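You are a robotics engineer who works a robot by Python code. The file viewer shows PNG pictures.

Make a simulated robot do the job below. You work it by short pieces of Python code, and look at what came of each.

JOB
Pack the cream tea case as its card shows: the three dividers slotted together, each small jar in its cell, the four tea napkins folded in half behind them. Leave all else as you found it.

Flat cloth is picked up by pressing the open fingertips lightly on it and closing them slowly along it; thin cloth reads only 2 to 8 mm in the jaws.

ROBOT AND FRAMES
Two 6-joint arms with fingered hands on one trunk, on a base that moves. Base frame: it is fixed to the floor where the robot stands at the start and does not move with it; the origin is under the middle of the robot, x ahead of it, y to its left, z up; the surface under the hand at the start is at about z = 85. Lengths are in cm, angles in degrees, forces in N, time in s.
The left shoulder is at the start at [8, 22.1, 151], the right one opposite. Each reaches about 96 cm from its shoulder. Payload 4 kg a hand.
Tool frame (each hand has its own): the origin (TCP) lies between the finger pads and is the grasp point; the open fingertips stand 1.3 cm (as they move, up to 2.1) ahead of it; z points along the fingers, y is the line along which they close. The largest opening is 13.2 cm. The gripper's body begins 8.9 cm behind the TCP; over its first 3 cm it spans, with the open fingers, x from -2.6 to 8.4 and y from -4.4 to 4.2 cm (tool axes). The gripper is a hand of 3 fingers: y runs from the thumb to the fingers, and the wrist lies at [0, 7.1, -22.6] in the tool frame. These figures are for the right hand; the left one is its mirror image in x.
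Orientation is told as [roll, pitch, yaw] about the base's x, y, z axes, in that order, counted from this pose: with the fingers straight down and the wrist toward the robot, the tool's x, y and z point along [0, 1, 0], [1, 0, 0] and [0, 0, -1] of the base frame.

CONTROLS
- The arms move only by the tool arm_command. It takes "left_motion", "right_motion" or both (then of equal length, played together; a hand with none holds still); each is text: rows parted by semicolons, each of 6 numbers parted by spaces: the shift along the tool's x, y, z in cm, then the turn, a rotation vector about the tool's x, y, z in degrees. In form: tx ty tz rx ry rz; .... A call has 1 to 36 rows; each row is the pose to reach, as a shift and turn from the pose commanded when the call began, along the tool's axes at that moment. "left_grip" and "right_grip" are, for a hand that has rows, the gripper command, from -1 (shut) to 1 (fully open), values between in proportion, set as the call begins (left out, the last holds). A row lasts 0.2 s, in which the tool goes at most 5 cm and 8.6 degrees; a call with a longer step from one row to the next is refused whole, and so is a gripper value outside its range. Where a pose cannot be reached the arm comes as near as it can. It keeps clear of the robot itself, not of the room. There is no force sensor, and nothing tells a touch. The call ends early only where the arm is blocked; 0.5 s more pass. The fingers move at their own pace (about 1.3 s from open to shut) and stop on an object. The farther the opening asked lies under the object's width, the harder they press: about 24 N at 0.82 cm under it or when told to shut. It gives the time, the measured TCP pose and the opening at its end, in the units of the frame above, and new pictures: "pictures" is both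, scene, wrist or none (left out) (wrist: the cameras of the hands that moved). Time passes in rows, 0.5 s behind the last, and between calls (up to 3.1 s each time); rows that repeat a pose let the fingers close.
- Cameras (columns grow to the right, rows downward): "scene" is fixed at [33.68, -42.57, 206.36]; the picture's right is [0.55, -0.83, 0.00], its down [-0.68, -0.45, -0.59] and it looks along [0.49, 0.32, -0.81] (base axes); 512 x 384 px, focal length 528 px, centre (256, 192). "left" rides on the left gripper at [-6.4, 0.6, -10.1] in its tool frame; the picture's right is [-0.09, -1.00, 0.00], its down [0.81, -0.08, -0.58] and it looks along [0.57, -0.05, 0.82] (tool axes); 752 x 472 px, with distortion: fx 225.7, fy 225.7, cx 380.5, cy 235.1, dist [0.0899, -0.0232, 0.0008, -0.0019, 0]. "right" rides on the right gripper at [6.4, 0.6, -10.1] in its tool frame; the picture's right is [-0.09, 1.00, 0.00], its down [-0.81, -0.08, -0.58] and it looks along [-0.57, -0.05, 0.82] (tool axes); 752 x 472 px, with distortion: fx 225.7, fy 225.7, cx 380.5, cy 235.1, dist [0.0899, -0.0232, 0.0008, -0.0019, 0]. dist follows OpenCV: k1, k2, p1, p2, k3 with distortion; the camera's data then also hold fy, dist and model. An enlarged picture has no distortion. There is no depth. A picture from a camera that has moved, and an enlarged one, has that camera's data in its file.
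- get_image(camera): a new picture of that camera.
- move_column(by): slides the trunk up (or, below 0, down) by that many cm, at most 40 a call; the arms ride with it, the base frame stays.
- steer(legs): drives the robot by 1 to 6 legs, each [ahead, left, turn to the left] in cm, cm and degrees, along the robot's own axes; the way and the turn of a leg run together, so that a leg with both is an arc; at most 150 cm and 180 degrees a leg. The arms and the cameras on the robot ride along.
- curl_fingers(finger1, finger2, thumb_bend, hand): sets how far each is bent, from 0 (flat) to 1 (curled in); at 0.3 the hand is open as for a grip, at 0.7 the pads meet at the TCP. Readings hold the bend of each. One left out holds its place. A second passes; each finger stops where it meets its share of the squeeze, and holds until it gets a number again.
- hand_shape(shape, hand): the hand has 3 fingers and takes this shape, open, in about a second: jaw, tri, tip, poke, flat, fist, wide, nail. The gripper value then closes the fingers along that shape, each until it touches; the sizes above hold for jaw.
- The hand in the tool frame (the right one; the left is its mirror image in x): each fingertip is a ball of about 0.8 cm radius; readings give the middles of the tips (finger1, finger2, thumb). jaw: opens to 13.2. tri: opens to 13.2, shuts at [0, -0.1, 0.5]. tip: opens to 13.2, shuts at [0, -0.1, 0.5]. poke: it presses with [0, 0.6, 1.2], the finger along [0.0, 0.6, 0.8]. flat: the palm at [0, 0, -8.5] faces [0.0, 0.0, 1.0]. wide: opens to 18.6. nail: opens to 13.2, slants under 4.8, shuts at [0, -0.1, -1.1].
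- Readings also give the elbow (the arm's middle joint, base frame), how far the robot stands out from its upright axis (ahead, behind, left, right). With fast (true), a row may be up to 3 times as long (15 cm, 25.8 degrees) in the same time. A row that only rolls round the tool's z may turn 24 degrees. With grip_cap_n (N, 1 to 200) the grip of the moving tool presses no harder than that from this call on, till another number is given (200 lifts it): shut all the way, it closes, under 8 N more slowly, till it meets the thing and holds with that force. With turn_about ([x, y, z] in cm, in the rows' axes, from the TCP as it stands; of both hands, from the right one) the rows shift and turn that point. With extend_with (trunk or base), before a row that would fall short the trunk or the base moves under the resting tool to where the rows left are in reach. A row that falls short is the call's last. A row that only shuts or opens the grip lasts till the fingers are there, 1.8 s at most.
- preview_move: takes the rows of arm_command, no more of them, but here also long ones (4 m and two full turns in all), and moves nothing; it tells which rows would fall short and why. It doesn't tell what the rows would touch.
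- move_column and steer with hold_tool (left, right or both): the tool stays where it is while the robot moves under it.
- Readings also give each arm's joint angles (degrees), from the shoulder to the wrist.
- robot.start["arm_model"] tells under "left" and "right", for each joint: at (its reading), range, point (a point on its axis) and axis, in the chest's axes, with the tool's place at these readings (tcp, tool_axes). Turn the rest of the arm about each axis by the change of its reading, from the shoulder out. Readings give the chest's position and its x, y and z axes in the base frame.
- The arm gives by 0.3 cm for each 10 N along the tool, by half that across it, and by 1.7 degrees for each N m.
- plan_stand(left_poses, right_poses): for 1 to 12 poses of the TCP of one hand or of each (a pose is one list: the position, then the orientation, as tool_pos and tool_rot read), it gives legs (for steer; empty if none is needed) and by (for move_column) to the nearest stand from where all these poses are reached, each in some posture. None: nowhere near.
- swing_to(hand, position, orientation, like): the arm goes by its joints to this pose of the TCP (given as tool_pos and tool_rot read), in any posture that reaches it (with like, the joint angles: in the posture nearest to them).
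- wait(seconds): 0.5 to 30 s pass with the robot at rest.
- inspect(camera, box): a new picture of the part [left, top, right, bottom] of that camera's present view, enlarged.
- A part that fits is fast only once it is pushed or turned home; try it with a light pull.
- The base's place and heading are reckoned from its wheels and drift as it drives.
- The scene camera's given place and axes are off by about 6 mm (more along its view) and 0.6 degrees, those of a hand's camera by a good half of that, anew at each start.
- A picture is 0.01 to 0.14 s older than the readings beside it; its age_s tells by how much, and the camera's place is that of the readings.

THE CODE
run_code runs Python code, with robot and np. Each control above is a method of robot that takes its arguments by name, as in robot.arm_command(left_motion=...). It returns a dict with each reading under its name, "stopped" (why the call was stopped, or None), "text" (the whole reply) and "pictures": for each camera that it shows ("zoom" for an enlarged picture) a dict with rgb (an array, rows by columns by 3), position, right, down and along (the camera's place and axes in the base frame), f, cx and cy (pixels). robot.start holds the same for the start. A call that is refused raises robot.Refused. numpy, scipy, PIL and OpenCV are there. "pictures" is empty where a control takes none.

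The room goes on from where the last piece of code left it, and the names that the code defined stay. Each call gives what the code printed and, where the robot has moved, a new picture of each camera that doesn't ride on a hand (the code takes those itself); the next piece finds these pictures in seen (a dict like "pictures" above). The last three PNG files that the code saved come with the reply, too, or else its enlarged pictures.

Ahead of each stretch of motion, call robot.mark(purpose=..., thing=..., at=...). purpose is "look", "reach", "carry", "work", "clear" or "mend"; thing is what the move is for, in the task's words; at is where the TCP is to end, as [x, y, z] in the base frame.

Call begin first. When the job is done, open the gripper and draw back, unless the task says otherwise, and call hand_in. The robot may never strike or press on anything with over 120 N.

Request:
begin()

```text
The code runs in /workdir/runs/start0.
clock: 0.0
left_tool_pos: [72.82, 22.06, 97.92]
left_tool_rot: [0.0, -28.6, -0.1]
left_width: 13.18
left_shape: jaw
left_bend: [0.3, 0.3, 0.3]
left_fingertips: [[-1.14, 7.45, 0.5], [1.21, 7.4, 0.53], [0.11, -7.49, 0.41]]
left_joint angles: [0.0, 36.6, 0.0, 56.8, 0.0, -104.6, -0.1]
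left_elbow: [33.4, 22.1, 123.2]
right_tool_pos: [65.99, -17.27, 97.23]
right_tool_rot: [0.0, 0.1, 0.0]
right_width: 13.18
right_shape: jaw
right_bend: [0.3, 0.3, 0.3]
right_fingertips: [[1.22, 7.4, 0.52], [-1.17, 7.4, 0.45], [0.01, -7.54, 0.44]]
right_joint angles: [-4.2, 53.9, 0.0, 22.2, 3.0, -115.8, 4.6]
right_elbow: [40.4, -19.7, 132.0]
trunk travel left (down, up): [-76.3, 7.7]
robot x, y, heading: [0.13, 0.16, -0.1]
stands out: [81.0, 29.0, 29.0, 30.0]
chest position: [0.59, 0.02, 150.99]
chest axes: [[1.0, 0.0, -0.0039], [0.0, 1.0, -0.0001], [0.0039, 0.0001, 1.0]]
at 0 s; pictures: scene
```

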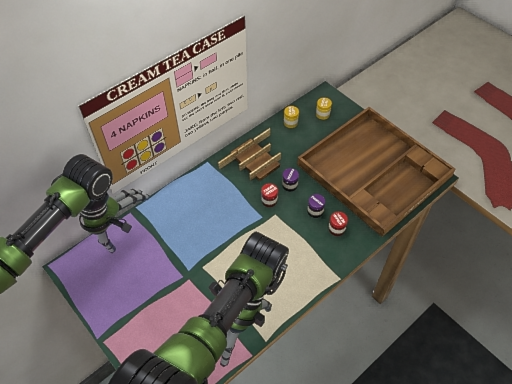

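```python
import json
from PIL import Image
print({k:v for k,v in robot.start.items() if k not in ('pictures','text')})
def save(p,name):
    Image.fromarray(np.asarray(p['rgb']).astype(np.uint8)).save(name)
def zoom(cam,box,name):
    r=robot.inspect(camera=cam,box=box)
    p=r['pictures']['zoom']; save(p,name); return p
z1=zoom('scene',[70,10,260,200],'card.png')
z2=zoom('scene',[290,95,465,245],'case.png')
z3=zoom('scene',[205,85,365,245],'jars.png')
print({k:v for k,v in z1.items() if k!='rgb'}, z1['rgb'].shape)
```

```text
{'stopped': None, 'clock': 0.0, 'left_tool_pos': [72.82, 22.06, 97.92], 'left_tool_rot': [0.0, -28.6, -0.1], 'left_width': 13.18, 'left_shape': 'jaw', 'left_bend': [0.3, 0.3, 0.3], 'left_fingertips': [[-1.14, 7.45, 0.5], [1.21, 7.4, 0.53], [0.11, -7.49, 0.41]], 'left_joint angles': [0.0, 36.6, 0.0, 56.8, 0.0, -104.6, -0.1], 'left_elbow': [33.4, 22.1, 123.2], 'right_tool_pos': [65.99, -17.27, 97.23], 'right_tool_rot': [0.0, 0.1, 0.0], 'right_width': 13.18, 'right_shape': 'jaw', 'right_bend': [0.3, 0.3, 0.3], 'right_fingertips': [[1.22, 7.4, 0.52], [-1.17, 7.4, 0.45], [0.01, -7.54, 0.44]], 'right_joint angles': [-4.2, 53.9, 0.0, 22.2, 3.0, -115.8, 4.6], 'right_elbow': [40.4, -19.7, 132.0], 'trunk travel left (down, up)': [-76.3, 7.7], 'robot x, y, heading': [0.13, 0.16, -0.1], 'stands out': [81.0, 29.0, 29.0, 30.0], 'chest position': [0.59, 0.02, 150.99], 'chest axes': [[1.0, 0.0, -0.0039], [0.0, 1.0, -0.0001], [0.0039, 0.0001, 1.0]], 'arm_model': {'left': {'at': [-0.03, 36.59, 0.0, 56.79, -0.04, -104.59, -0.08], 'range': [[-107.0, 107.0], [-66.0, 124.0], [0.0, 0.0], [2.0, 147.0], [-164.0, 164.0], [-115.0, 115.0], [-172.0, 172.0]], 'point': [[7.37, 22.06, 10.41], [7.41, 22.06, 0.05], [14.16, 22.06, -8.96], [32.92, 22.05, -27.7], [44.08, 22.04, -30.8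], [67.29, 22.03, -29.34], [65.96, 22.04, -36.21]], 'axis': [[-0.0039, -0.0001, 1.0], [-0.0006, -1.0, -0.0001], [0.0, 0.0, 0.0], [-0.0006, -1.0, -0.0001], [-0.998, 0.0006, -0.0629], [-0.0006, -1.0, -0.0008], [0.1906, -0.0009, 0.9817]], 'slides': [False, False, False, False, False, False, False], 'tcp': [72.05, 22.03, -52.5], 'tool_axes': [[0.002, 1.0, 0.0005], [0.8745, -0.002, 0.485], [0.485, -0.0005, -0.8745]]}, 'right': {'at': [-4.25, 53.9, 0.0, 22.17, 3.01, -115.85, 4.56], 'range': [[-107.0, 107.0], [-66.0, 124.0], [0.0, 0.0], [2.0, 147.0], [-164.0, 164.0], [-115.0, 115.0], [-172.0, 172.0]], 'point': [[7.37, -22.11, 10.4], [7.41, -22.1, 0.04], [16.5, -21.43, -6.55], [39.93, -19.69, -18.86], [49.64, -18.97, -25.14], [72.17, -17.3, -30.65], [67.7, -17.3, -36.04]], 'axis': [[0.0039, 0.0001, -1.0], [0.074, -0.9973, 0.0001], [0.0, 0.0, 0.0], [0.074, -0.9973, 0.0001], [0.9689, 0.0719, -0.237], [0.0615, -0.9968, -0.0509], [-0.6383, -0.0001, -0.7698]], 'slides': [False, False, False, False, False, False, False], 'tcp': [65.23, -17.3, -53.26], 'tool_axes': [[-0.0004, 1.0, 0.0002], [1.0, 0.0004, 0.0059], [0.0058, 0.0002, -1.0]]}}}
{'position': array([ 33.68, -42.57, 206.36]), 'right': array([ 0.5527, -0.8334,  0.    ]), 'down': array([-0.675 , -0.4477, -0.5865]), 'along': array([ 0.4888,  0.3241, -0.81  ]), 'f': 1066.1, 'cx': 439.9, 'cy': 367.8, 'age_s': 0.062} (384, 512, 3)
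at 0 s; pictures: card.png, case.png, jars.png
```

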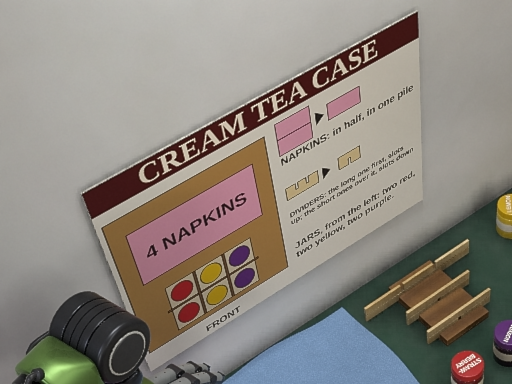

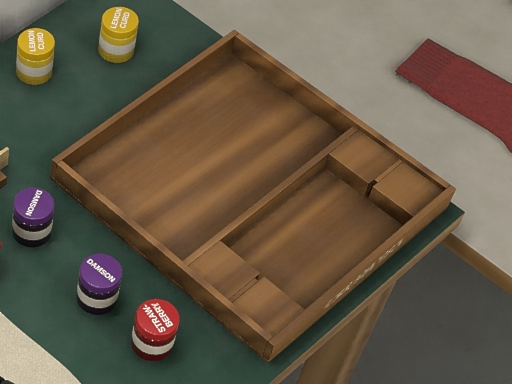

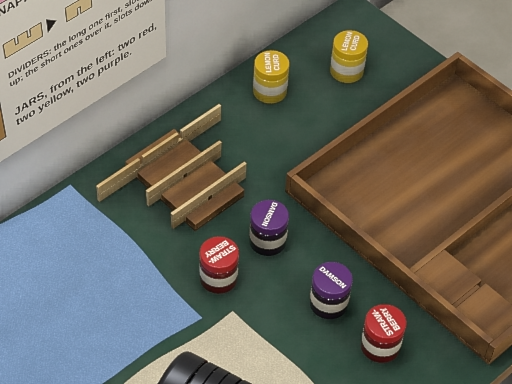

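```python
z1=zoom('scene',[165,50,250,135],'card.png')
z2=zoom('scene',[212,118,292,188],'div.png')
z3=zoom('scene',[355,140,465,240],'case.png')
```

```text
at 0 s; pictures: card.png, div.png, case.png
```

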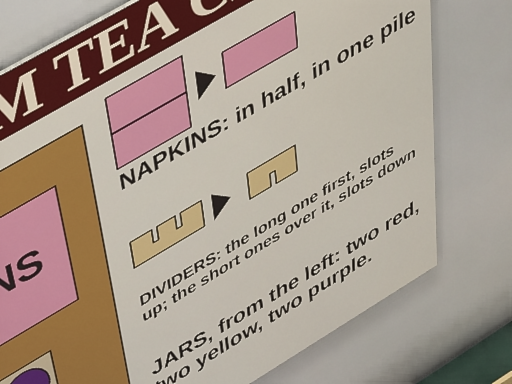

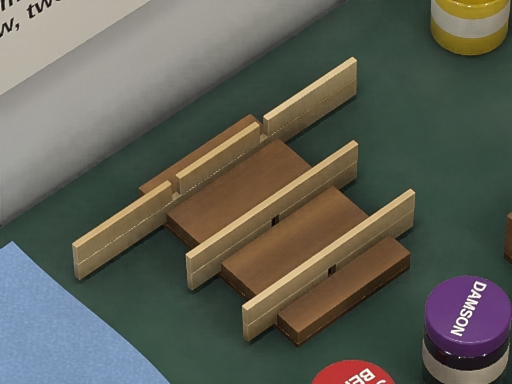

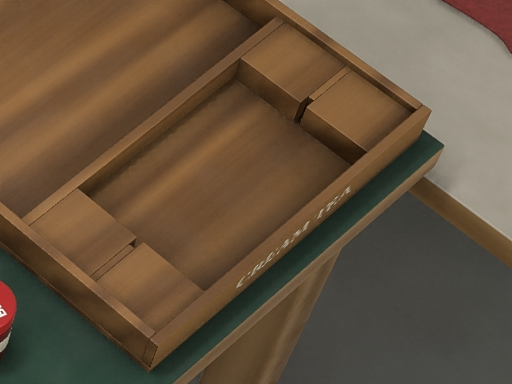

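```python
P={}
for c in ['left','right','scene']:
    r=robot.get_image(camera=c); P[c]=r['pictures'][c]; 
    print({k:v for k,v in P[c].items() if k!='rgb'})
save(P['left'],'l.png'); save(P['right'],'r.png')
Image.fromarray(P['scene']['rgb']).resize((1536,1152),Image.LANCZOS).save('s.png')
P0=P
```

```text
{'position': array([ 68.39,  15.56, 107.01]), 'right': array([-0.8749, -0.0893, -0.476 ]), 'down': array([-0.3387,  0.8153,  0.4697]), 'along': array([ 0.3461,  0.5721, -0.7435]), 'f': 225.7, 'cx': 380.5, 'cy': 235.1, 'fy': 225.7, 'dist': array([ 0.0899, -0.0232,  0.0008, -0.0019,  0.    ]), 'model': 'radial', 'age_s': 0.05}
{'position': array([ 66.65, -10.8 , 107.36]), 'right': array([ 0.9956, -0.0937, -0.0024]), 'down': array([-0.0753, -0.8147,  0.5749]), 'along': array([-0.0557, -0.5722, -0.8182]), 'f': 225.7, 'cx': 380.5, 'cy': 235.1, 'fy': 225.7, 'dist': array([ 0.0899, -0.0232,  0.0008, -0.0019,  0.    ]), 'model': 'radial', 'age_s': 0.041}
{'position': array([ 33.68, -42.57, 206.36]), 'right': array([ 0.5527, -0.8334,  0.    ]), 'down': array([-0.675 , -0.4477, -0.5865]), 'along': array([ 0.4888,  0.3241, -0.81  ]), 'f': 527.5, 'cx': 256.0, 'cy': 192.0, 'age_s': 0.062}
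at 0 s; pictures: l.png, r.png, s.png
```

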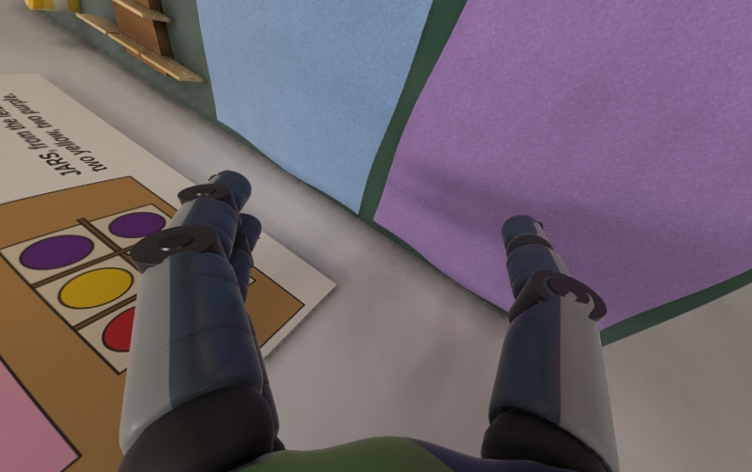

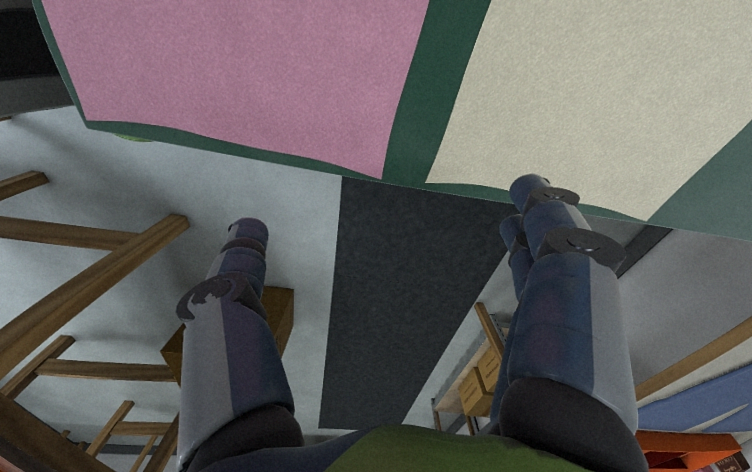

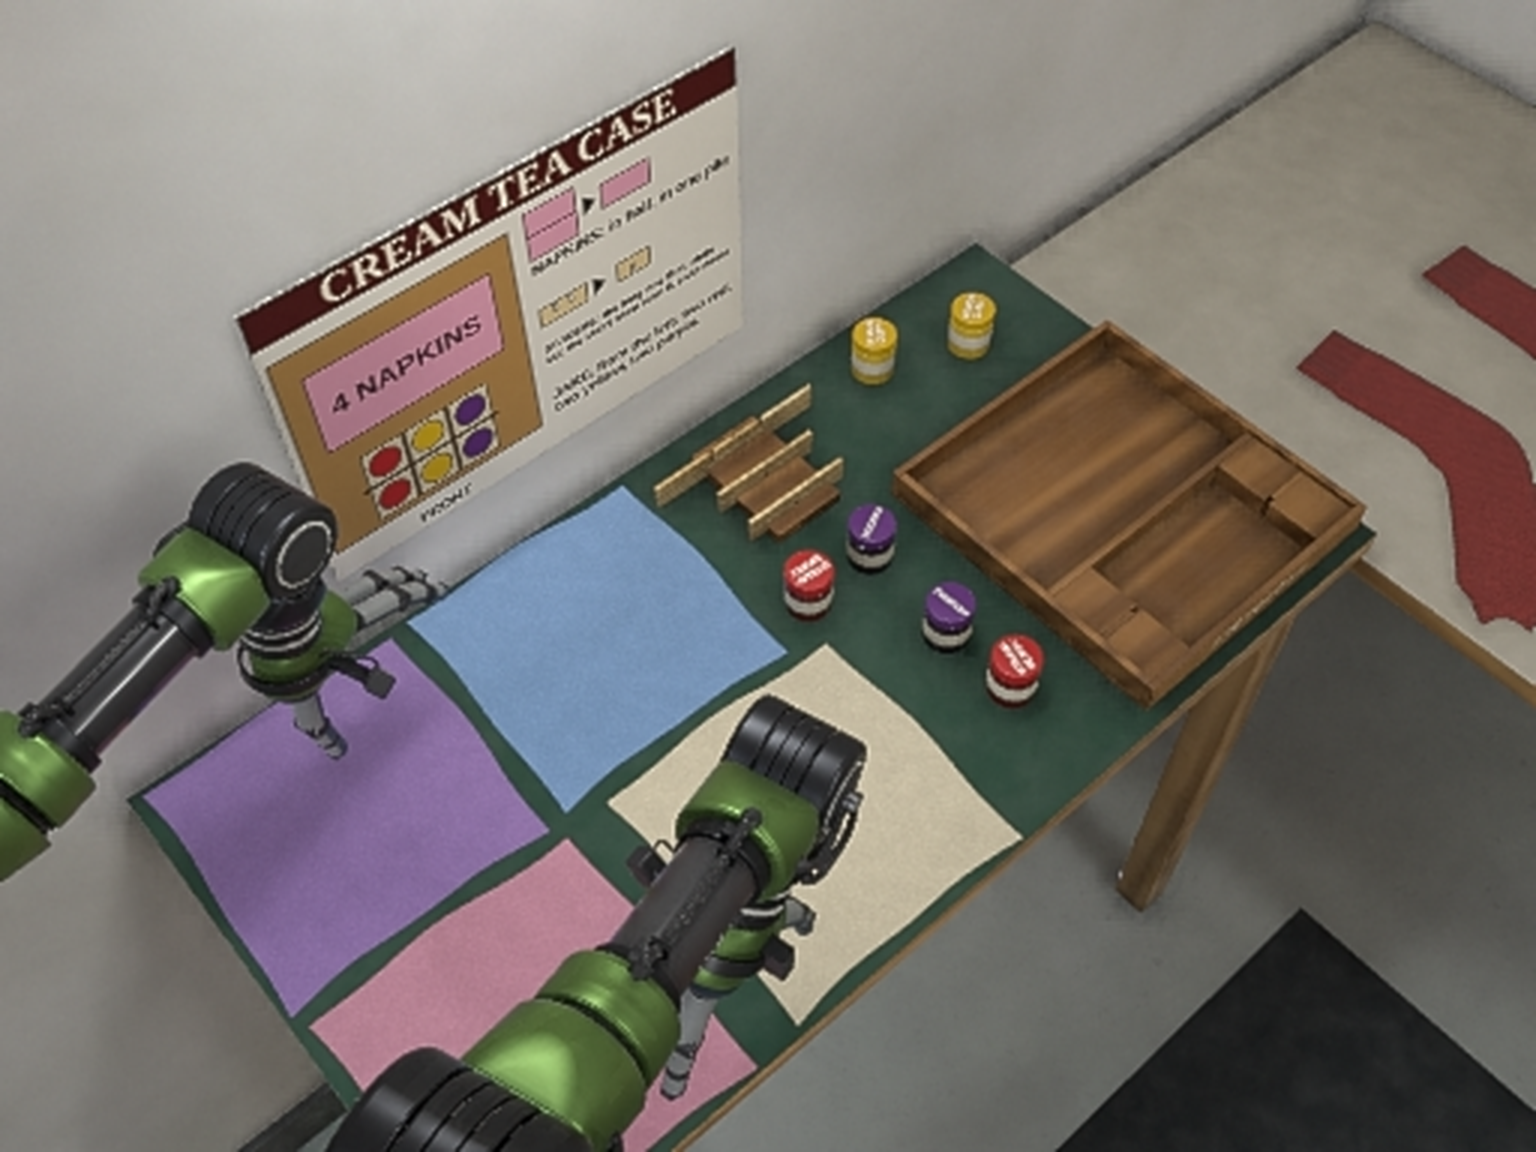

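```python
import cv2
from scipy.spatial.transform import Rotation as Rot
def ray(p,u,v):
    if 'dist' in p and p.get('dist') is not None:
        K=np.array([[p['f'],0,p['cx']],[0,p.get('fy',p['f']),p['cy']],[0,0,1.]])
        xy=cv2.undistortPointsIter(np.array([[[u,v]]],float),K,np.array(p['dist'],float),None,None,(3,100,1e-9))[0,0]
    else:
        xy=[(u-p['cx'])/p['f'],(v-p['cy'])/p['f']]
    d=np.array(p['right'])*xy[0]+np.array(p['down'])*xy[1]+np.array(p['along'])
    return np.array(p['position'],float),d/np.linalg.norm(d)
def onz(p,u,v,z):
    o,d=ray(p,u,v); return o+d*(z-o[2])/d[2]
def proj(p,X):
    X=np.asarray(X,float); D=X-np.array(p['position'])
    x=D@np.array(p['right']); y=D@np.array(p['down']); w=D@np.array(p['along'])
    x=x/w;y=y/w
    if 'dist' in p and p.get('dist') is not None:
        k1,k2,p1,p2,k3=p['dist']; r2=x*x+y*y; s=1+k1*r2+k2*r2**2+k3*r2**3
        x,y=x*s+2*p1*x*y+p2*(r2+2*x*x), y*s+p1*(r2+2*y*y)+2*p2*x*y
    return np.stack([p['cx']+p['f']*x,p['cy']+p.get('fy',p['f'])*y],-1)
def ortho(ps,x0,x1,y0,y1,z,s,name=None,grid=10):
    # x to the right, y up
    if isinstance(ps,dict): ps=[ps]
    xs=x0+np.arange(int((x1-x0)*s))/s; ys=y1-np.arange(int((y1-y0)*s))/s
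    X,Y=np.meshgrid(xs,ys); W=np.stack([X,Y,np.full_like(X,z)],-1)
    out=np.zeros(X.shape+(3,),np.uint8)
    for p in ps:
        uv=proj(p,W).astype(np.float32); h,w=p['rgb'].shape[:2]
        D=W-np.array(p['position']); dep=D@np.array(p['along'])
        ok=(uv[...,0]>=0)&(uv[...,0]<w-1)&(uv[...,1]>=0)&(uv[...,1]<h-1)&(dep>0.45*np.linalg.norm(D,axis=-1))
        im=cv2.remap(np.ascontiguousarray(p['rgb']),uv[...,0],uv[...,1],cv2.INTER_CUBIC)
        out[ok]=im[ok]
    if grid:
        ov=out.copy()
        for x in np.arange(np.ceil(x0/grid)*grid,x1,grid):
            c=int(round((x-x0)*s)); cv2.line(ov,(c,0),(c,out.shape[0]),(255,255,255),1)
        for y in np.arange(np.ceil(y0/grid)*grid,y1,grid):
            c=int(round((y1-y)*s)); cv2.line(ov,(0,c),(out.shape[1],c),(255,255,255),1)
        out=cv2.addWeighted(out,0.7,ov,0.3,0)
        for x in np.arange(np.ceil(x0/grid)*grid,x1,grid):
            c=int(round((x-x0)*s)); cv2.putText(out,'%g'%x,(c+2,12),0,0.4,(255,255,0),1)
        for y in np.arange(np.ceil(y0/grid)*grid,y1,grid):
            c=int(round((y1-y)*s)); cv2.putText(out,'%g'%y,(2,c-2),0,0.4,(255,255,0),1)
    if name: Image.fromarray(out).save(name)
    return out
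def tiles(n=3,m=3):
    out=[]
    for i in range(n):
        for j in range(m):
            out.append(robot.inspect(camera='scene',box=[max(0,512*i/n-3),max(0,384*j/m-2),min(512,512*(i+1)/n+3),min(384,384*(j+1)/m+2)])['pictures']['zoom'])
    return out
T0=tiles()
ortho(T0,20,190,-70,50,85,8,'top.png');
```

```text
at 0 s; pictures: top.png
```

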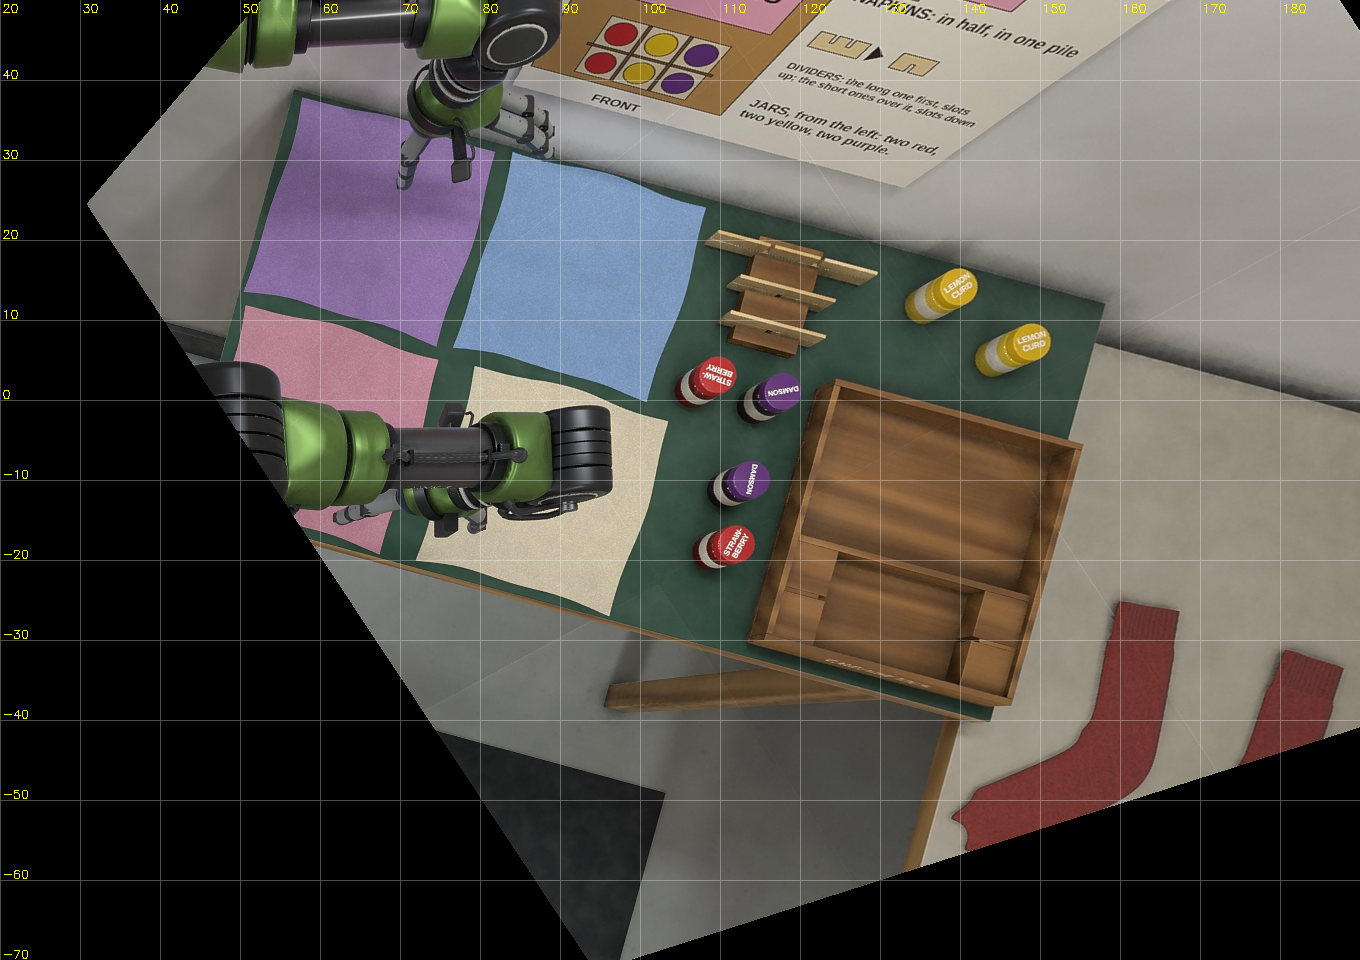

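```python
ortho([P0['right']],-120,260,-260,60,0,3,'floor.png',grid=20);
ortho([P0['scene']],-120,260,-260,60,0,3,'floor2.png',grid=20);
z=zoom('right',[0,100,376,472],'rz.png')
```

```text
at 0 s; pictures: floor.png, floor2.png, rz.png
```

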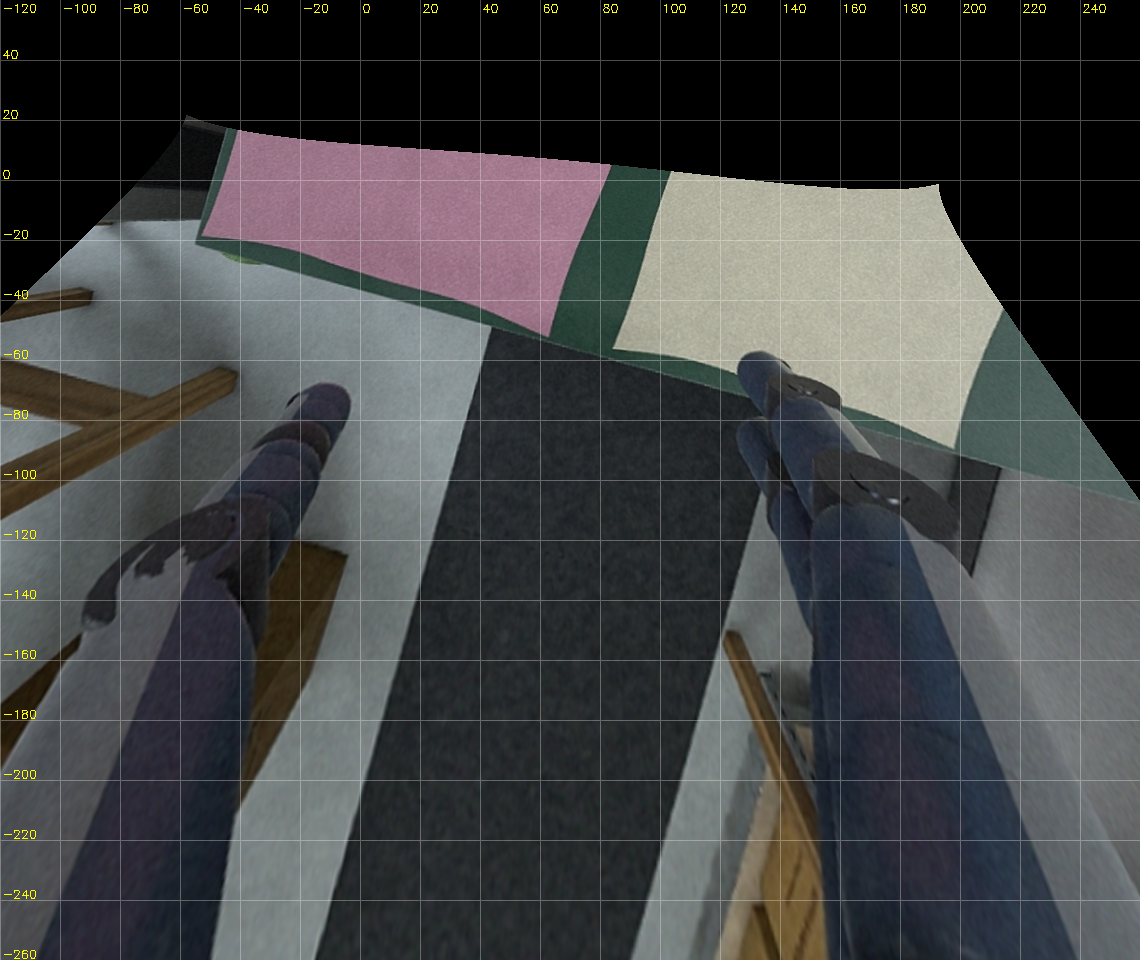

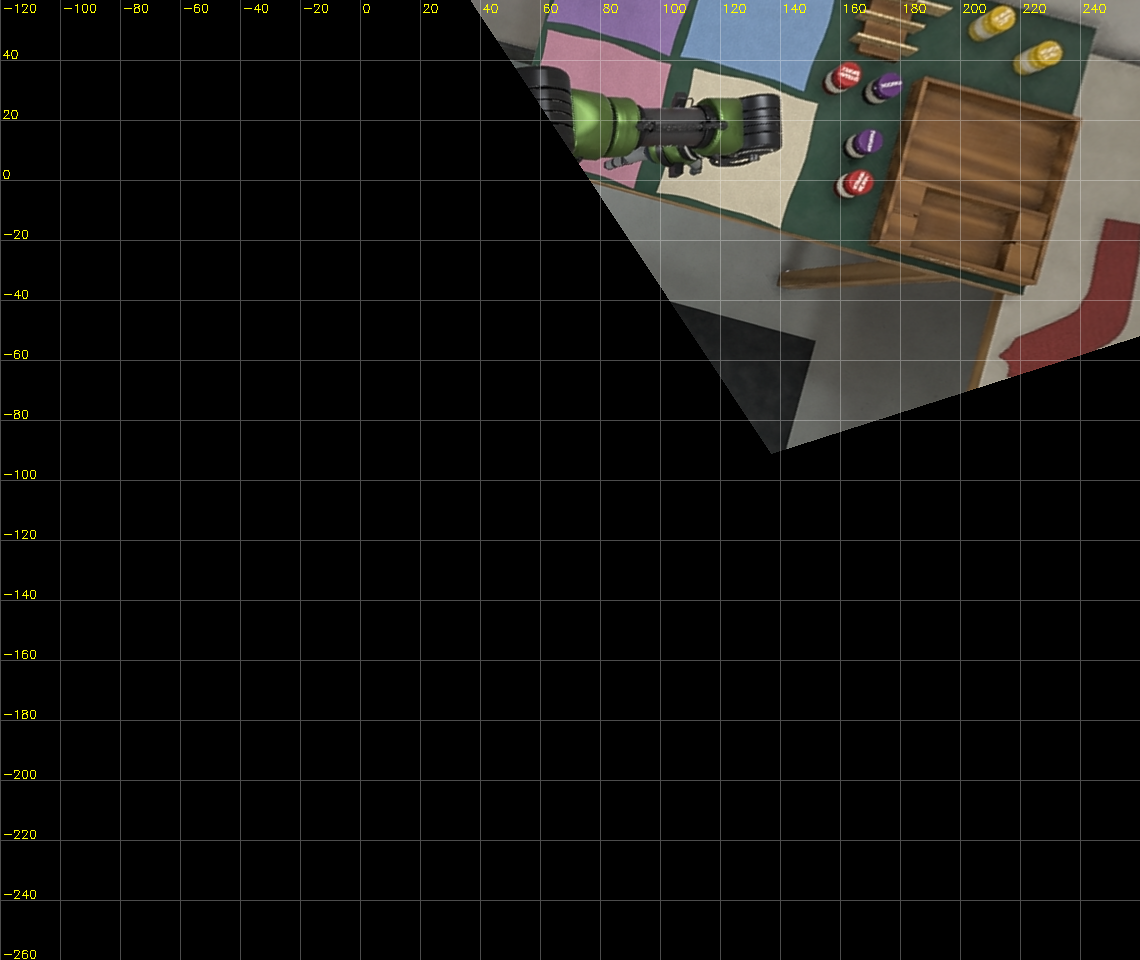

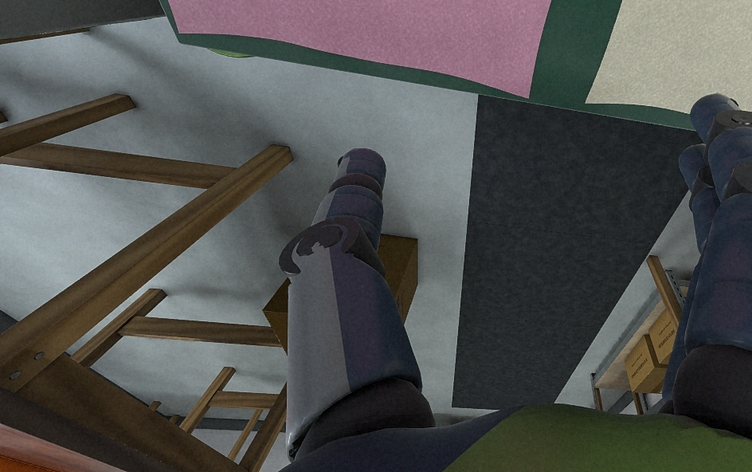

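```python
def big(p,name,s=2.5,step=50):
    im=cv2.resize(np.ascontiguousarray(p['rgb']),None,fx=s,fy=s,interpolation=cv2.INTER_CUBIC)
    h,w=p['rgb'].shape[:2]
    for x in range(0,w,step):
        c=int((x+0.5)*s-0.5); cv2.line(im,(c,0),(c,8),(255,255,0),1); cv2.putText(im,str(x),(c+2,20),0,0.4,(255,255,0),1)
    for y in range(0,h,step):
        c=int((y+0.5)*s-0.5); cv2.line(im,(0,c),(8,c),(255,255,0),1); cv2.putText(im,str(y),(10,c+4),0,0.4,(255,255,0),1)
    Image.fromarray(im).save(name)
def Z(cam,box): return robot.inspect(camera=cam,box=box)['pictures']['zoom']
zr=Z('scene',[208,120,292,183]); big(zr,'a.png',2)
zc=Z('scene',[340,135,470,240]); big(zc,'b.png',2)
zk=Z('scene',[285,95,425,200]); big(zk,'c.png',2)
```

```text
at 0 s; pictures: a.png, b.png, c.png
```

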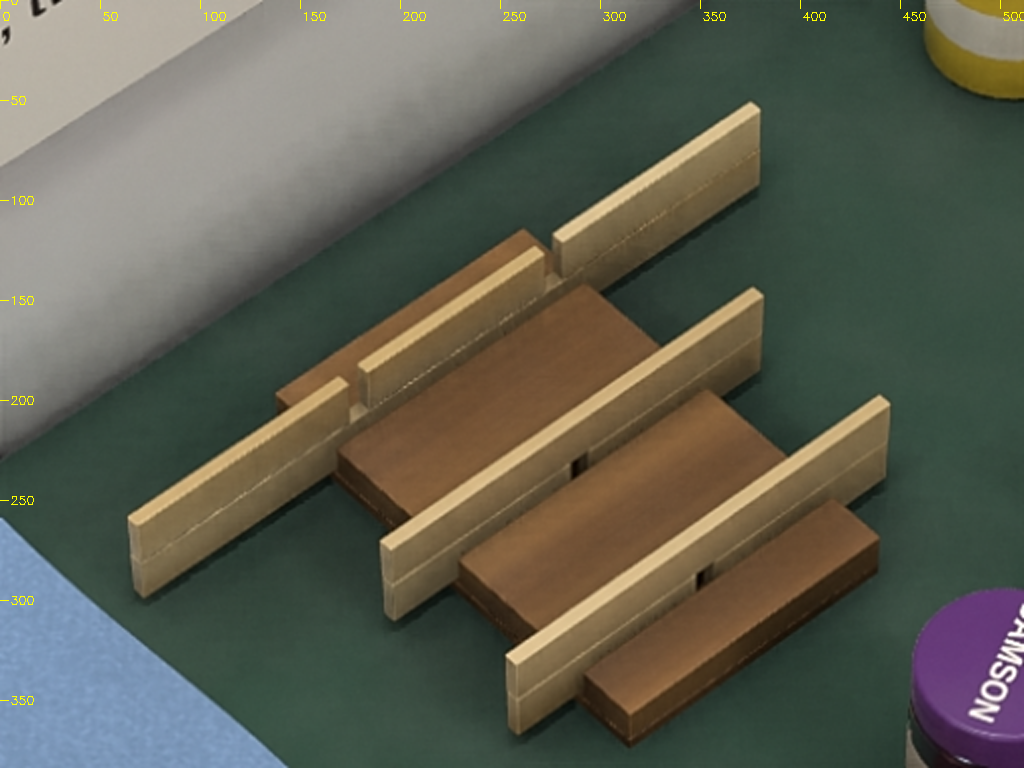

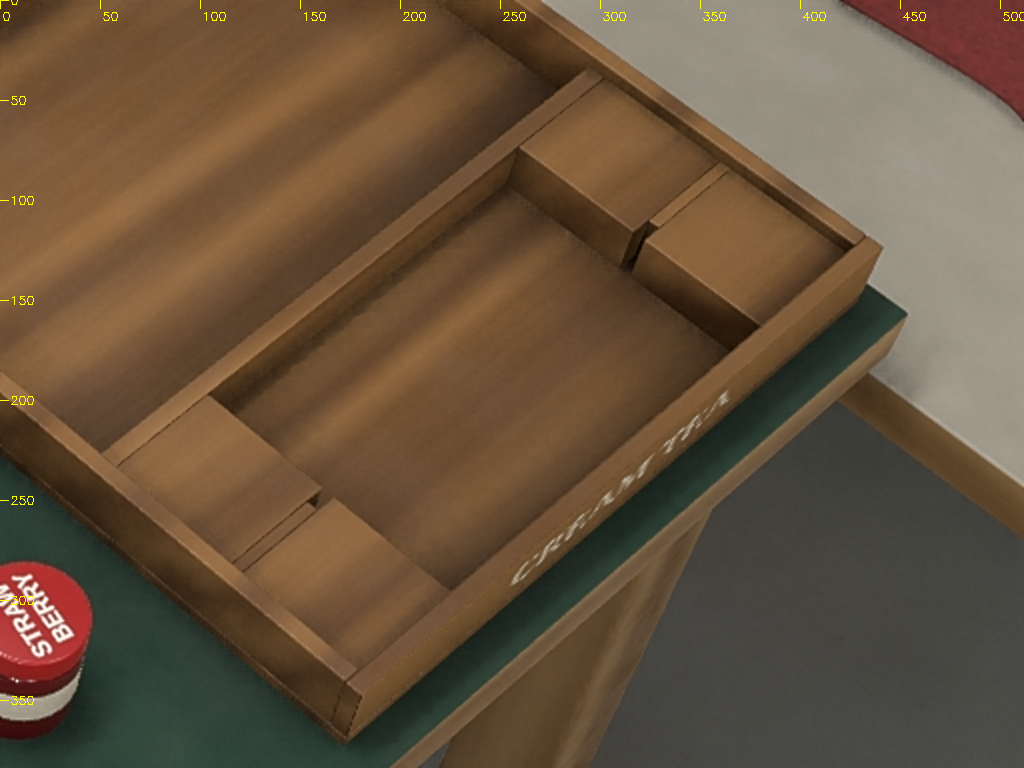

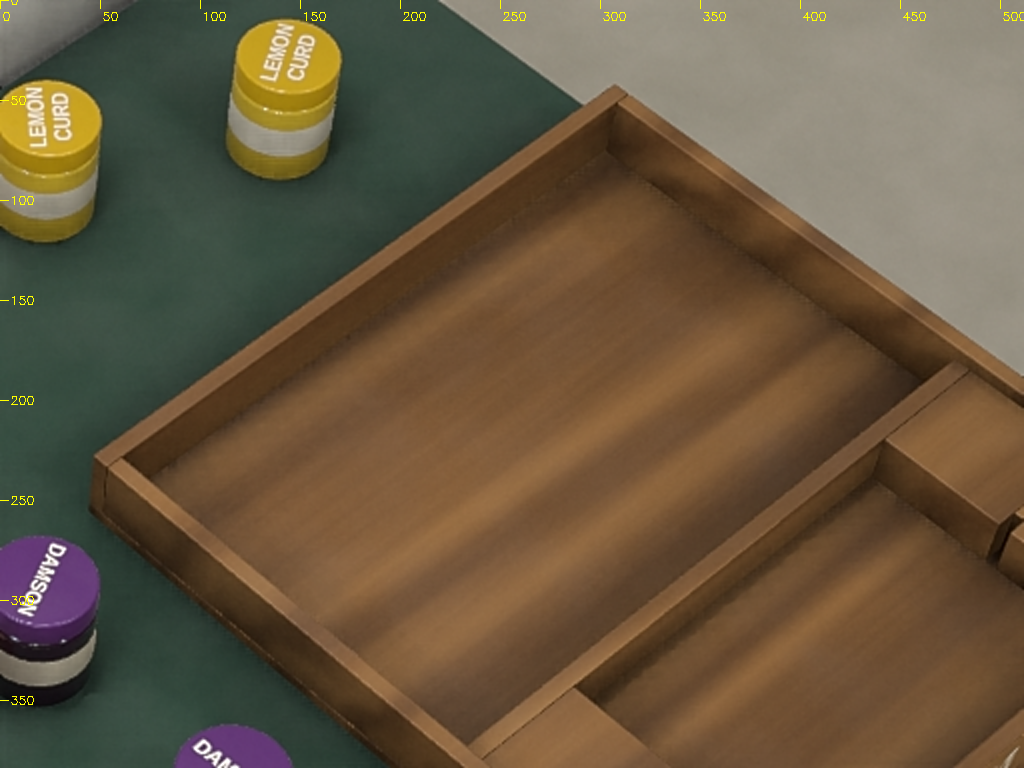

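```python
np.set_printoptions(precision=2,suppress=True,linewidth=150)
TH=np.radians(-14.78); O=np.array([42.9,-13.5,0])
RT=np.array([[np.cos(TH),-np.sin(TH),0],[np.sin(TH),np.cos(TH),0],[0,0,1]])
def toT(X): return (np.asarray(X,float)-O)@RT
def toB(U): return np.asarray(U,float)@RT.T+O
def pz(p,u,v,z,s=2): return toT(onz(p,(u+0.5)/s-0.5,(v+0.5)/s-0.5,z))
def height(p,bot,top,z0=85,s=2):
    B=onz(p,(bot[0]+.5)/s-.5,(bot[1]+.5)/s-.5,z0); o,d=ray(p,(top[0]+.5)/s-.5,(top[1]+.5)/s-.5)
    t=((B-o)[:2]@d[:2])/(d[:2]@d[:2]); X=o+t*d
    return toT(B),X[2]-z0,np.linalg.norm((X-B)[:2])
print('long L',height(zr,(143,599),(139,524)),'R',height(zr,(760,183),(760,109)))
print('s1 L',height(zr,(395,620),(391,548)),'R',height(zr,(762,368),(763,295)))
print('s2 L',height(zr,(520,736),(517,663)),'R',height(zr,(886,474),(890,403)))
print('rack',height(zr,(631,745),(630,712)),height(zr,(878,571),(879,538)))
print('thick',pz(zr,128,515,88.6),pz(zr,139,524,88.6))
print('long slots',[pz(zr,*q,88.6) for q in [(349,385),(368,372),(545,254),(563,241)]])
print('case FL',height(zc,(346,742),(362,693)),'BL',height(zk,(89,509),(94,457)))
zt=89.3
print('corners',[pz(zc,*q,zt) for q in [(362,693),(883,247)]],[pz(zk,*q,zt) for q in [(94,457),(618,85)]])
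print('block',height(zc,(511,189),(521,148),85.6),height(zk,(609,152),(616,104),85.6))
print('bay',[pz(zc,*q,88.5) for q in [(211,395),(521,148),(321,489),(331,497),(636,232),(646,240),(450,590),(759,326)]])
zt4=Z('scene',[240,160,360,250]); big(zt4,'a.png',2)
ortho(T0,100,160,-42,25,88.6,16,'top.png',grid=5);
```

```text
long L (array([54.49, 48.45, 85.  ]), np.float64(2.8502421624338155), np.float64(0.06404210586046899)) R (array([74.64, 48.46, 85.  ]), np.float64(2.7347881404615464), np.float64(0.06023397563990119))
s1 L (array([58.59, 43.93, 85.  ]), np.float64(2.7527197506204715), np.float64(0.028681884833626686)) R (array([70.54, 43.91, 85.  ]), np.float64(2.7326981978883396), np.float64(0.036498430029603214))
s2 L (array([58.53, 39.32, 85.  ]), np.float64(2.8182065900053743), np.float64(0.0468453368462497)) R (array([70.5, 39.4, 85. ]), np.float64(2.681089034876493), np.float64(0.0053018133797321605))
rack (array([60.31, 37.37, 85.  ]), np.float64(1.2846651275240646), np.float64(0.03091078741934547)) (array([68.28, 37.33, 85.  ]), np.float64(1.2635185441772876), np.float64(0.022643636431928932))
thick [54.16 48.3  88.6 ] [54.18 47.92 88.6 ]
long slots [array([60.65, 47.89, 88.6 ]), array([61.26, 47.89, 88.6 ]), array([66.91, 47.89, 88.6 ]), array([67.52, 47.91, 88.6 ])]
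case FL (array([72.42,  1.75, 85.  ]), np.float64(3.341648468372071), np.float64(0.07589737904877243)) BL (array([72.64, 34.58, 85.  ]), np.float64(3.279686217560439), np.float64(0.008936537232530078))
corners [array([71.79,  1.56, 89.3 ]), array([102.48,   1.37,  89.3 ])] [array([72.  , 34.03, 89.3 ]), array([102.92,  33.9 ,  89.3 ])]
block (array([97.03, 14.15, 85.6 ]), np.float64(2.4899909927838024), np.float64(0.1736610080527446)) (array([102.86,  33.51,  85.6 ]), np.float64(2.8466799388102544), np.float64(0.19387735422512586))
bay [array([78.24, 14.22, 88.5 ]), array([96.62, 14.15, 88.5 ]), array([78.03,  8.6 , 88.5 ]), array([78.03,  8.12, 88.5 ]), array([96.6 ,  8.45, 88.5 ]), array([96.57,  7.94, 88.5 ]), array([78.1 ,  2.52, 88.5 ]), array([96.43,  2.43, 88.5 ])]
at 0 s; pictures: a.png, top.png
```

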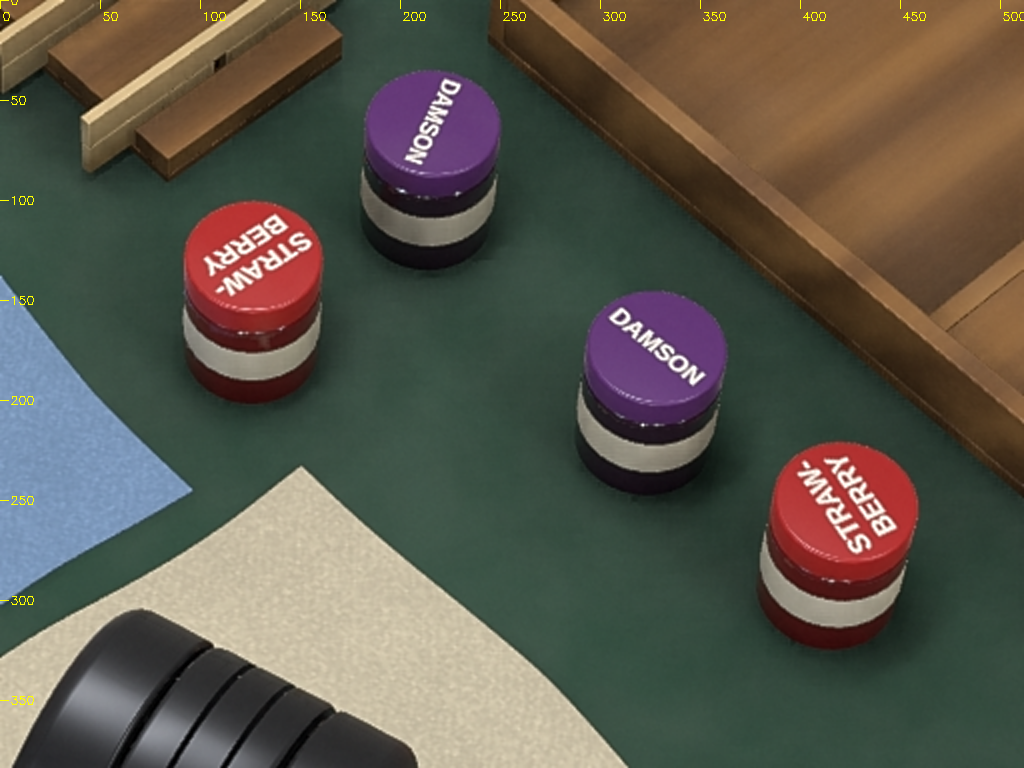

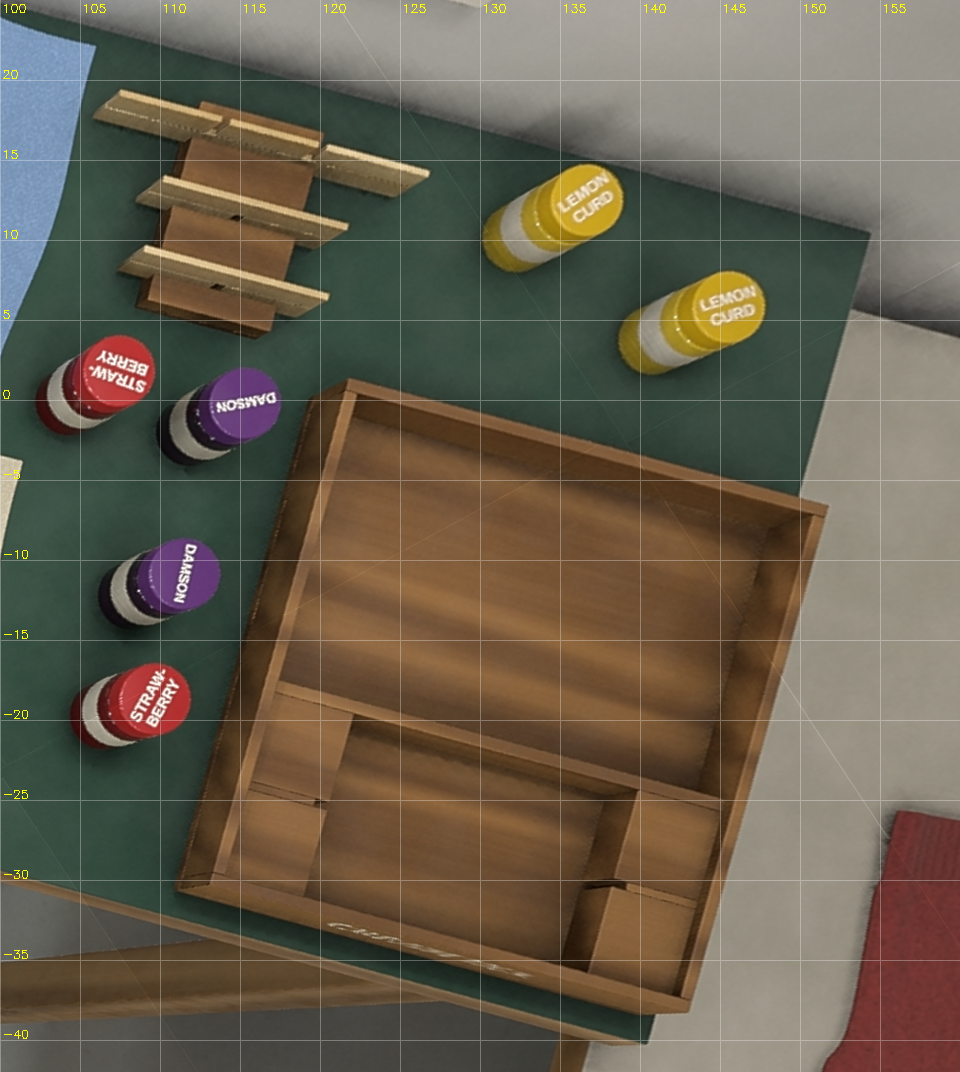

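```python
from scipy.optimize import least_squares
R0=np.array([[0,1,0],[1,0,0],[0,0,-1.]]).T
def rpy2R(r): return Rot.from_euler('xyz',r,degrees=True).as_matrix()@R0
def R2rpy(R): return Rot.from_matrix(R@R0.T).as_euler('xyz',degrees=True)
AM=robot.start['arm_model']
IDX=[0,1,3,4,5,6]
def fk(hand,q,full=False):
    m=AM[hand]; R=np.eye(3); t=np.zeros(3); pts=[]
    for k,i in enumerate(IDX):
        a=np.array(m['axis'][i]); a=a/np.linalg.norm(a); p=np.array(m['point'][i])
        pts.append(R@p+t)
        Ri=Rot.from_rotvec(a*np.radians(q[k]-m['at'][i])).as_matrix()
        t=t+R@(p-Ri@p); R=R@Ri
    out=(R@np.array(m['tcp'])+t, R@np.array(m['tool_axes']).T)
    return out+(pts,) if full else out
LIM=np.array([AM['left']['range'][i] for i in IDX])
def ik(hand,p,R,q0):
    def f(q):
        pp,RR=fk(hand,q); return np.r_[pp-p,Rot.from_matrix(RR@R.T).as_rotvec()*30]
    s=least_squares(f,np.clip(q0,LIM[:,0]+.1,LIM[:,1]-.1),bounds=(LIM[:,0],LIM[:,1]),max_nfev=60,xtol=1e-5,ftol=1e-6)
    return s.x,np.linalg.norm(s.fun)
print(rpy2R([0,-28.6,-0.1]).T)
for h in ['left','right']:
    p,R,pts=fk(h,[0,0,0,0,0,0],True); print(h,p,R.T,np.array(pts))
for U in [[64,48,88],[40,40,86],[87,8,88]]:
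  for yaw in [75.2,-104.8]:
    r=robot.plan_stand(right_poses=[list(toB(U))+[0,0,yaw]]); print(U,yaw,r['text'])
r=robot.plan_stand(left_poses=[list(toB([31,40,86]))+[0,0,75.2]],right_poses=[list(toB([51,40,86]))+[0,0,75.2]]); print(r['text'])
big(Z('right',[0,0,200,150]),'a.png',1.3)
```

```text
[[ 0.    1.    0.  ]
 [ 0.88 -0.    0.48]
 [ 0.48 -0.   -0.88]]
left [ 16.86  22.07 -93.44] [[ 0.    1.    0.  ]
 [ 0.76 -0.    0.65]
 [ 0.65 -0.   -0.76]] [[  7.37  22.06  10.41]
 [  7.41  22.06   0.05]
 [ 11.35  22.07 -37.44]
 [  7.6   22.06 -48.4 ]
 [  7.69  22.07 -71.65]
 [  7.72  22.07 -78.65]]
right [ 16.87 -22.09 -93.46] [[-0.    1.    0.  ]
 [ 0.76 -0.    0.65]
 [ 0.65  0.   -0.76]] [[  7.37 -22.11  10.4 ]
 [  7.41 -22.1    0.04]
 [ 11.35 -22.09 -37.44]
 [  7.6  -22.09 -48.41]
 [  7.69 -22.09 -71.66]
 [  7.72 -22.09 -78.66]]
[64, 48, 88] 75.2 legs: None
by: None
[64, 48, 88] -104.8 legs: [[75.0, -30.0, 0.0], [0.0, 0.0, 60.0]]
by: -10.0
[40, 40, 86] 75.2 legs: [[15.0, 15.0, 0.0], [0.0, 0.0, 90.0]]
by: -20.0
[40, 40, 86] -104.8 legs: [[15.0, 15.0, 0.0], [0.0, 0.0, 30.0]]
by: -40.0
[87, 8, 88] 75.2 legs: [[75.0, -30.0, 0.0], [0.0, 0.0, 60.0]]
by: 0.0
[87, 8, 88] -104.8 legs: [[75.0, -37.5, 0.0]]
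by: -20.0
legs: None
by: None
at 0 s; pictures: scene, a.png
```

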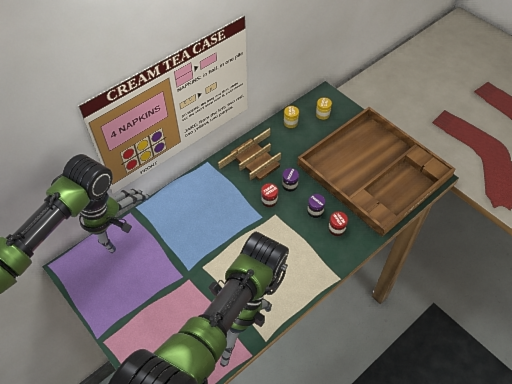

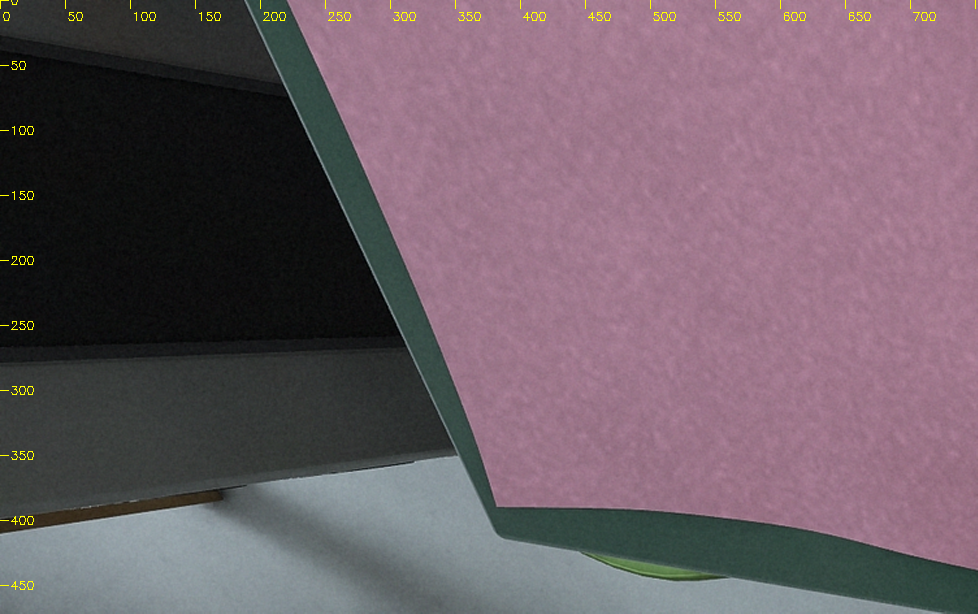

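```python
import time
def seeds(hand):
    return [np.array([0,30,50,0,-90,0.]),np.array([0,20,60,60,-70,90.]),np.array([0,20,60,-60,-70,-90.]),np.array([0,20,60,20,-40,150.]),np.array([0,20,60,-20,-40,-150.]),np.array([0,20,60,140,40,0.]),np.array([0,20,60,-140,40,0.])]
def margin(q): return np.min(np.minimum(q-LIM[:,0],LIM[:,1]-q))
def allik(hand,p,R):
    out=[]
    for s in seeds(hand):
        q,e=ik(hand,p,R,s)
        if e<0.05 and not any(np.abs(q-o).max()<2 for o in out): out.append(q)
    return sorted(out,key=lambda q:-margin(q))
t=time.time()
for H in [65,55,45]:
  for yaw in [0,45,90,135,165]:
    s=''
    for r in [15,25,35,45,50,55,60,65,70,75]:
        best=None
        for sd in [np.array([0,30,50,0,-90,0.]) if yaw<60 else np.array([0,20,60,30,-60,yaw*1.]),np.array([0,20,60,-30,-60,-yaw*1.])]:
            q,e=ik('right',np.array([7.4+r,-22.1,-H]),rpy2R([0,0,yaw]),sd)
            if e<0.05: best=q;break
        s+=' %d:%s'%(r,'--' if best is None else '%d'%margin(best))
    print(H,yaw,s)
print(time.time()-t)
for yaw in [0,90,-90,165,-165]: print(yaw,allik('right',np.array([52,-22.1,-60]),rpy2R([0,0,yaw])))
```

```text
65 0  15:-- 25:-- 35:-- 45:-- 50:5 55:-- 60:-- 65:-- 70:-- 75:--
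65 45  15:-- 25:-- 35:-- 45:2 50:9 55:-- 60:-- 65:-- 70:-- 75:--
65 90  15:15 25:17 35:18 45:22 50:23 55:24 60:-- 65:-- 70:-- 75:--
65 135  15:25 25:36 35:47 45:50 50:52 55:55 60:40 65:-- 70:-- 75:--
65 165  15:21 25:21 35:16 45:15 50:15 55:16 60:18 65:14 70:-- 75:--
55 0  15:-- 25:-- 35:-- 45:-- 50:-- 55:-- 60:-- 65:-- 70:-- 75:--
55 45  15:-- 25:-- 35:-- 45:-- 50:-- 55:-- 60:-- 65:-- 70:-- 75:--
55 90  15:3 25:4 35:6 45:9 50:12 55:16 60:23 65:-- 70:-- 75:--
55 135  15:11 25:19 35:30 45:36 50:38 55:41 60:45 65:47 70:-- 75:--
55 165  15:10 25:15 35:11 45:10 50:10 55:11 60:11 65:13 70:17 75:--
45 0  15:-- 25:-- 35:-- 45:-- 50:-- 55:-- 60:-- 65:-- 70:-- 75:--
45 45  15:-- 25:-- 35:-- 45:-- 50:-- 55:-- 60:-- 65:-- 70:-- 75:--
45 90  15:-- 25:-- 35:-- 45:-- 50:1 55:5 60:10 65:17 70:-- 75:--
45 135  15:-- 25:4 35:17 45:22 50:24 55:27 60:31 65:37 70:44 75:--
45 165  15:-- 25:1 35:7 45:7 50:7 55:7 60:8 65:9 70:10 75:15
6.867303371429443
0 []
90 [array([ -9.04,  10.59,  83.27, -39.96, -98.93, -85.68]), array([ -9.04,  10.59,  83.28, 140.04,  98.93,  94.31])]
-90 [array([   9.04,   10.59,   83.27, -140.06,   98.94,  -94.32]), array([  9.04,  10.59,  83.27,  39.94, -98.94,  85.68])]
165 [array([  -2.78,   -0.84,   97.06,  -13.3 ,  -58.51, -159.16])]
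-165 [array([  2.79,  -0.84,  97.06,  13.3 , -58.52, 159.14])]
at 0 s; pictures: none, as the robot has not moved
```

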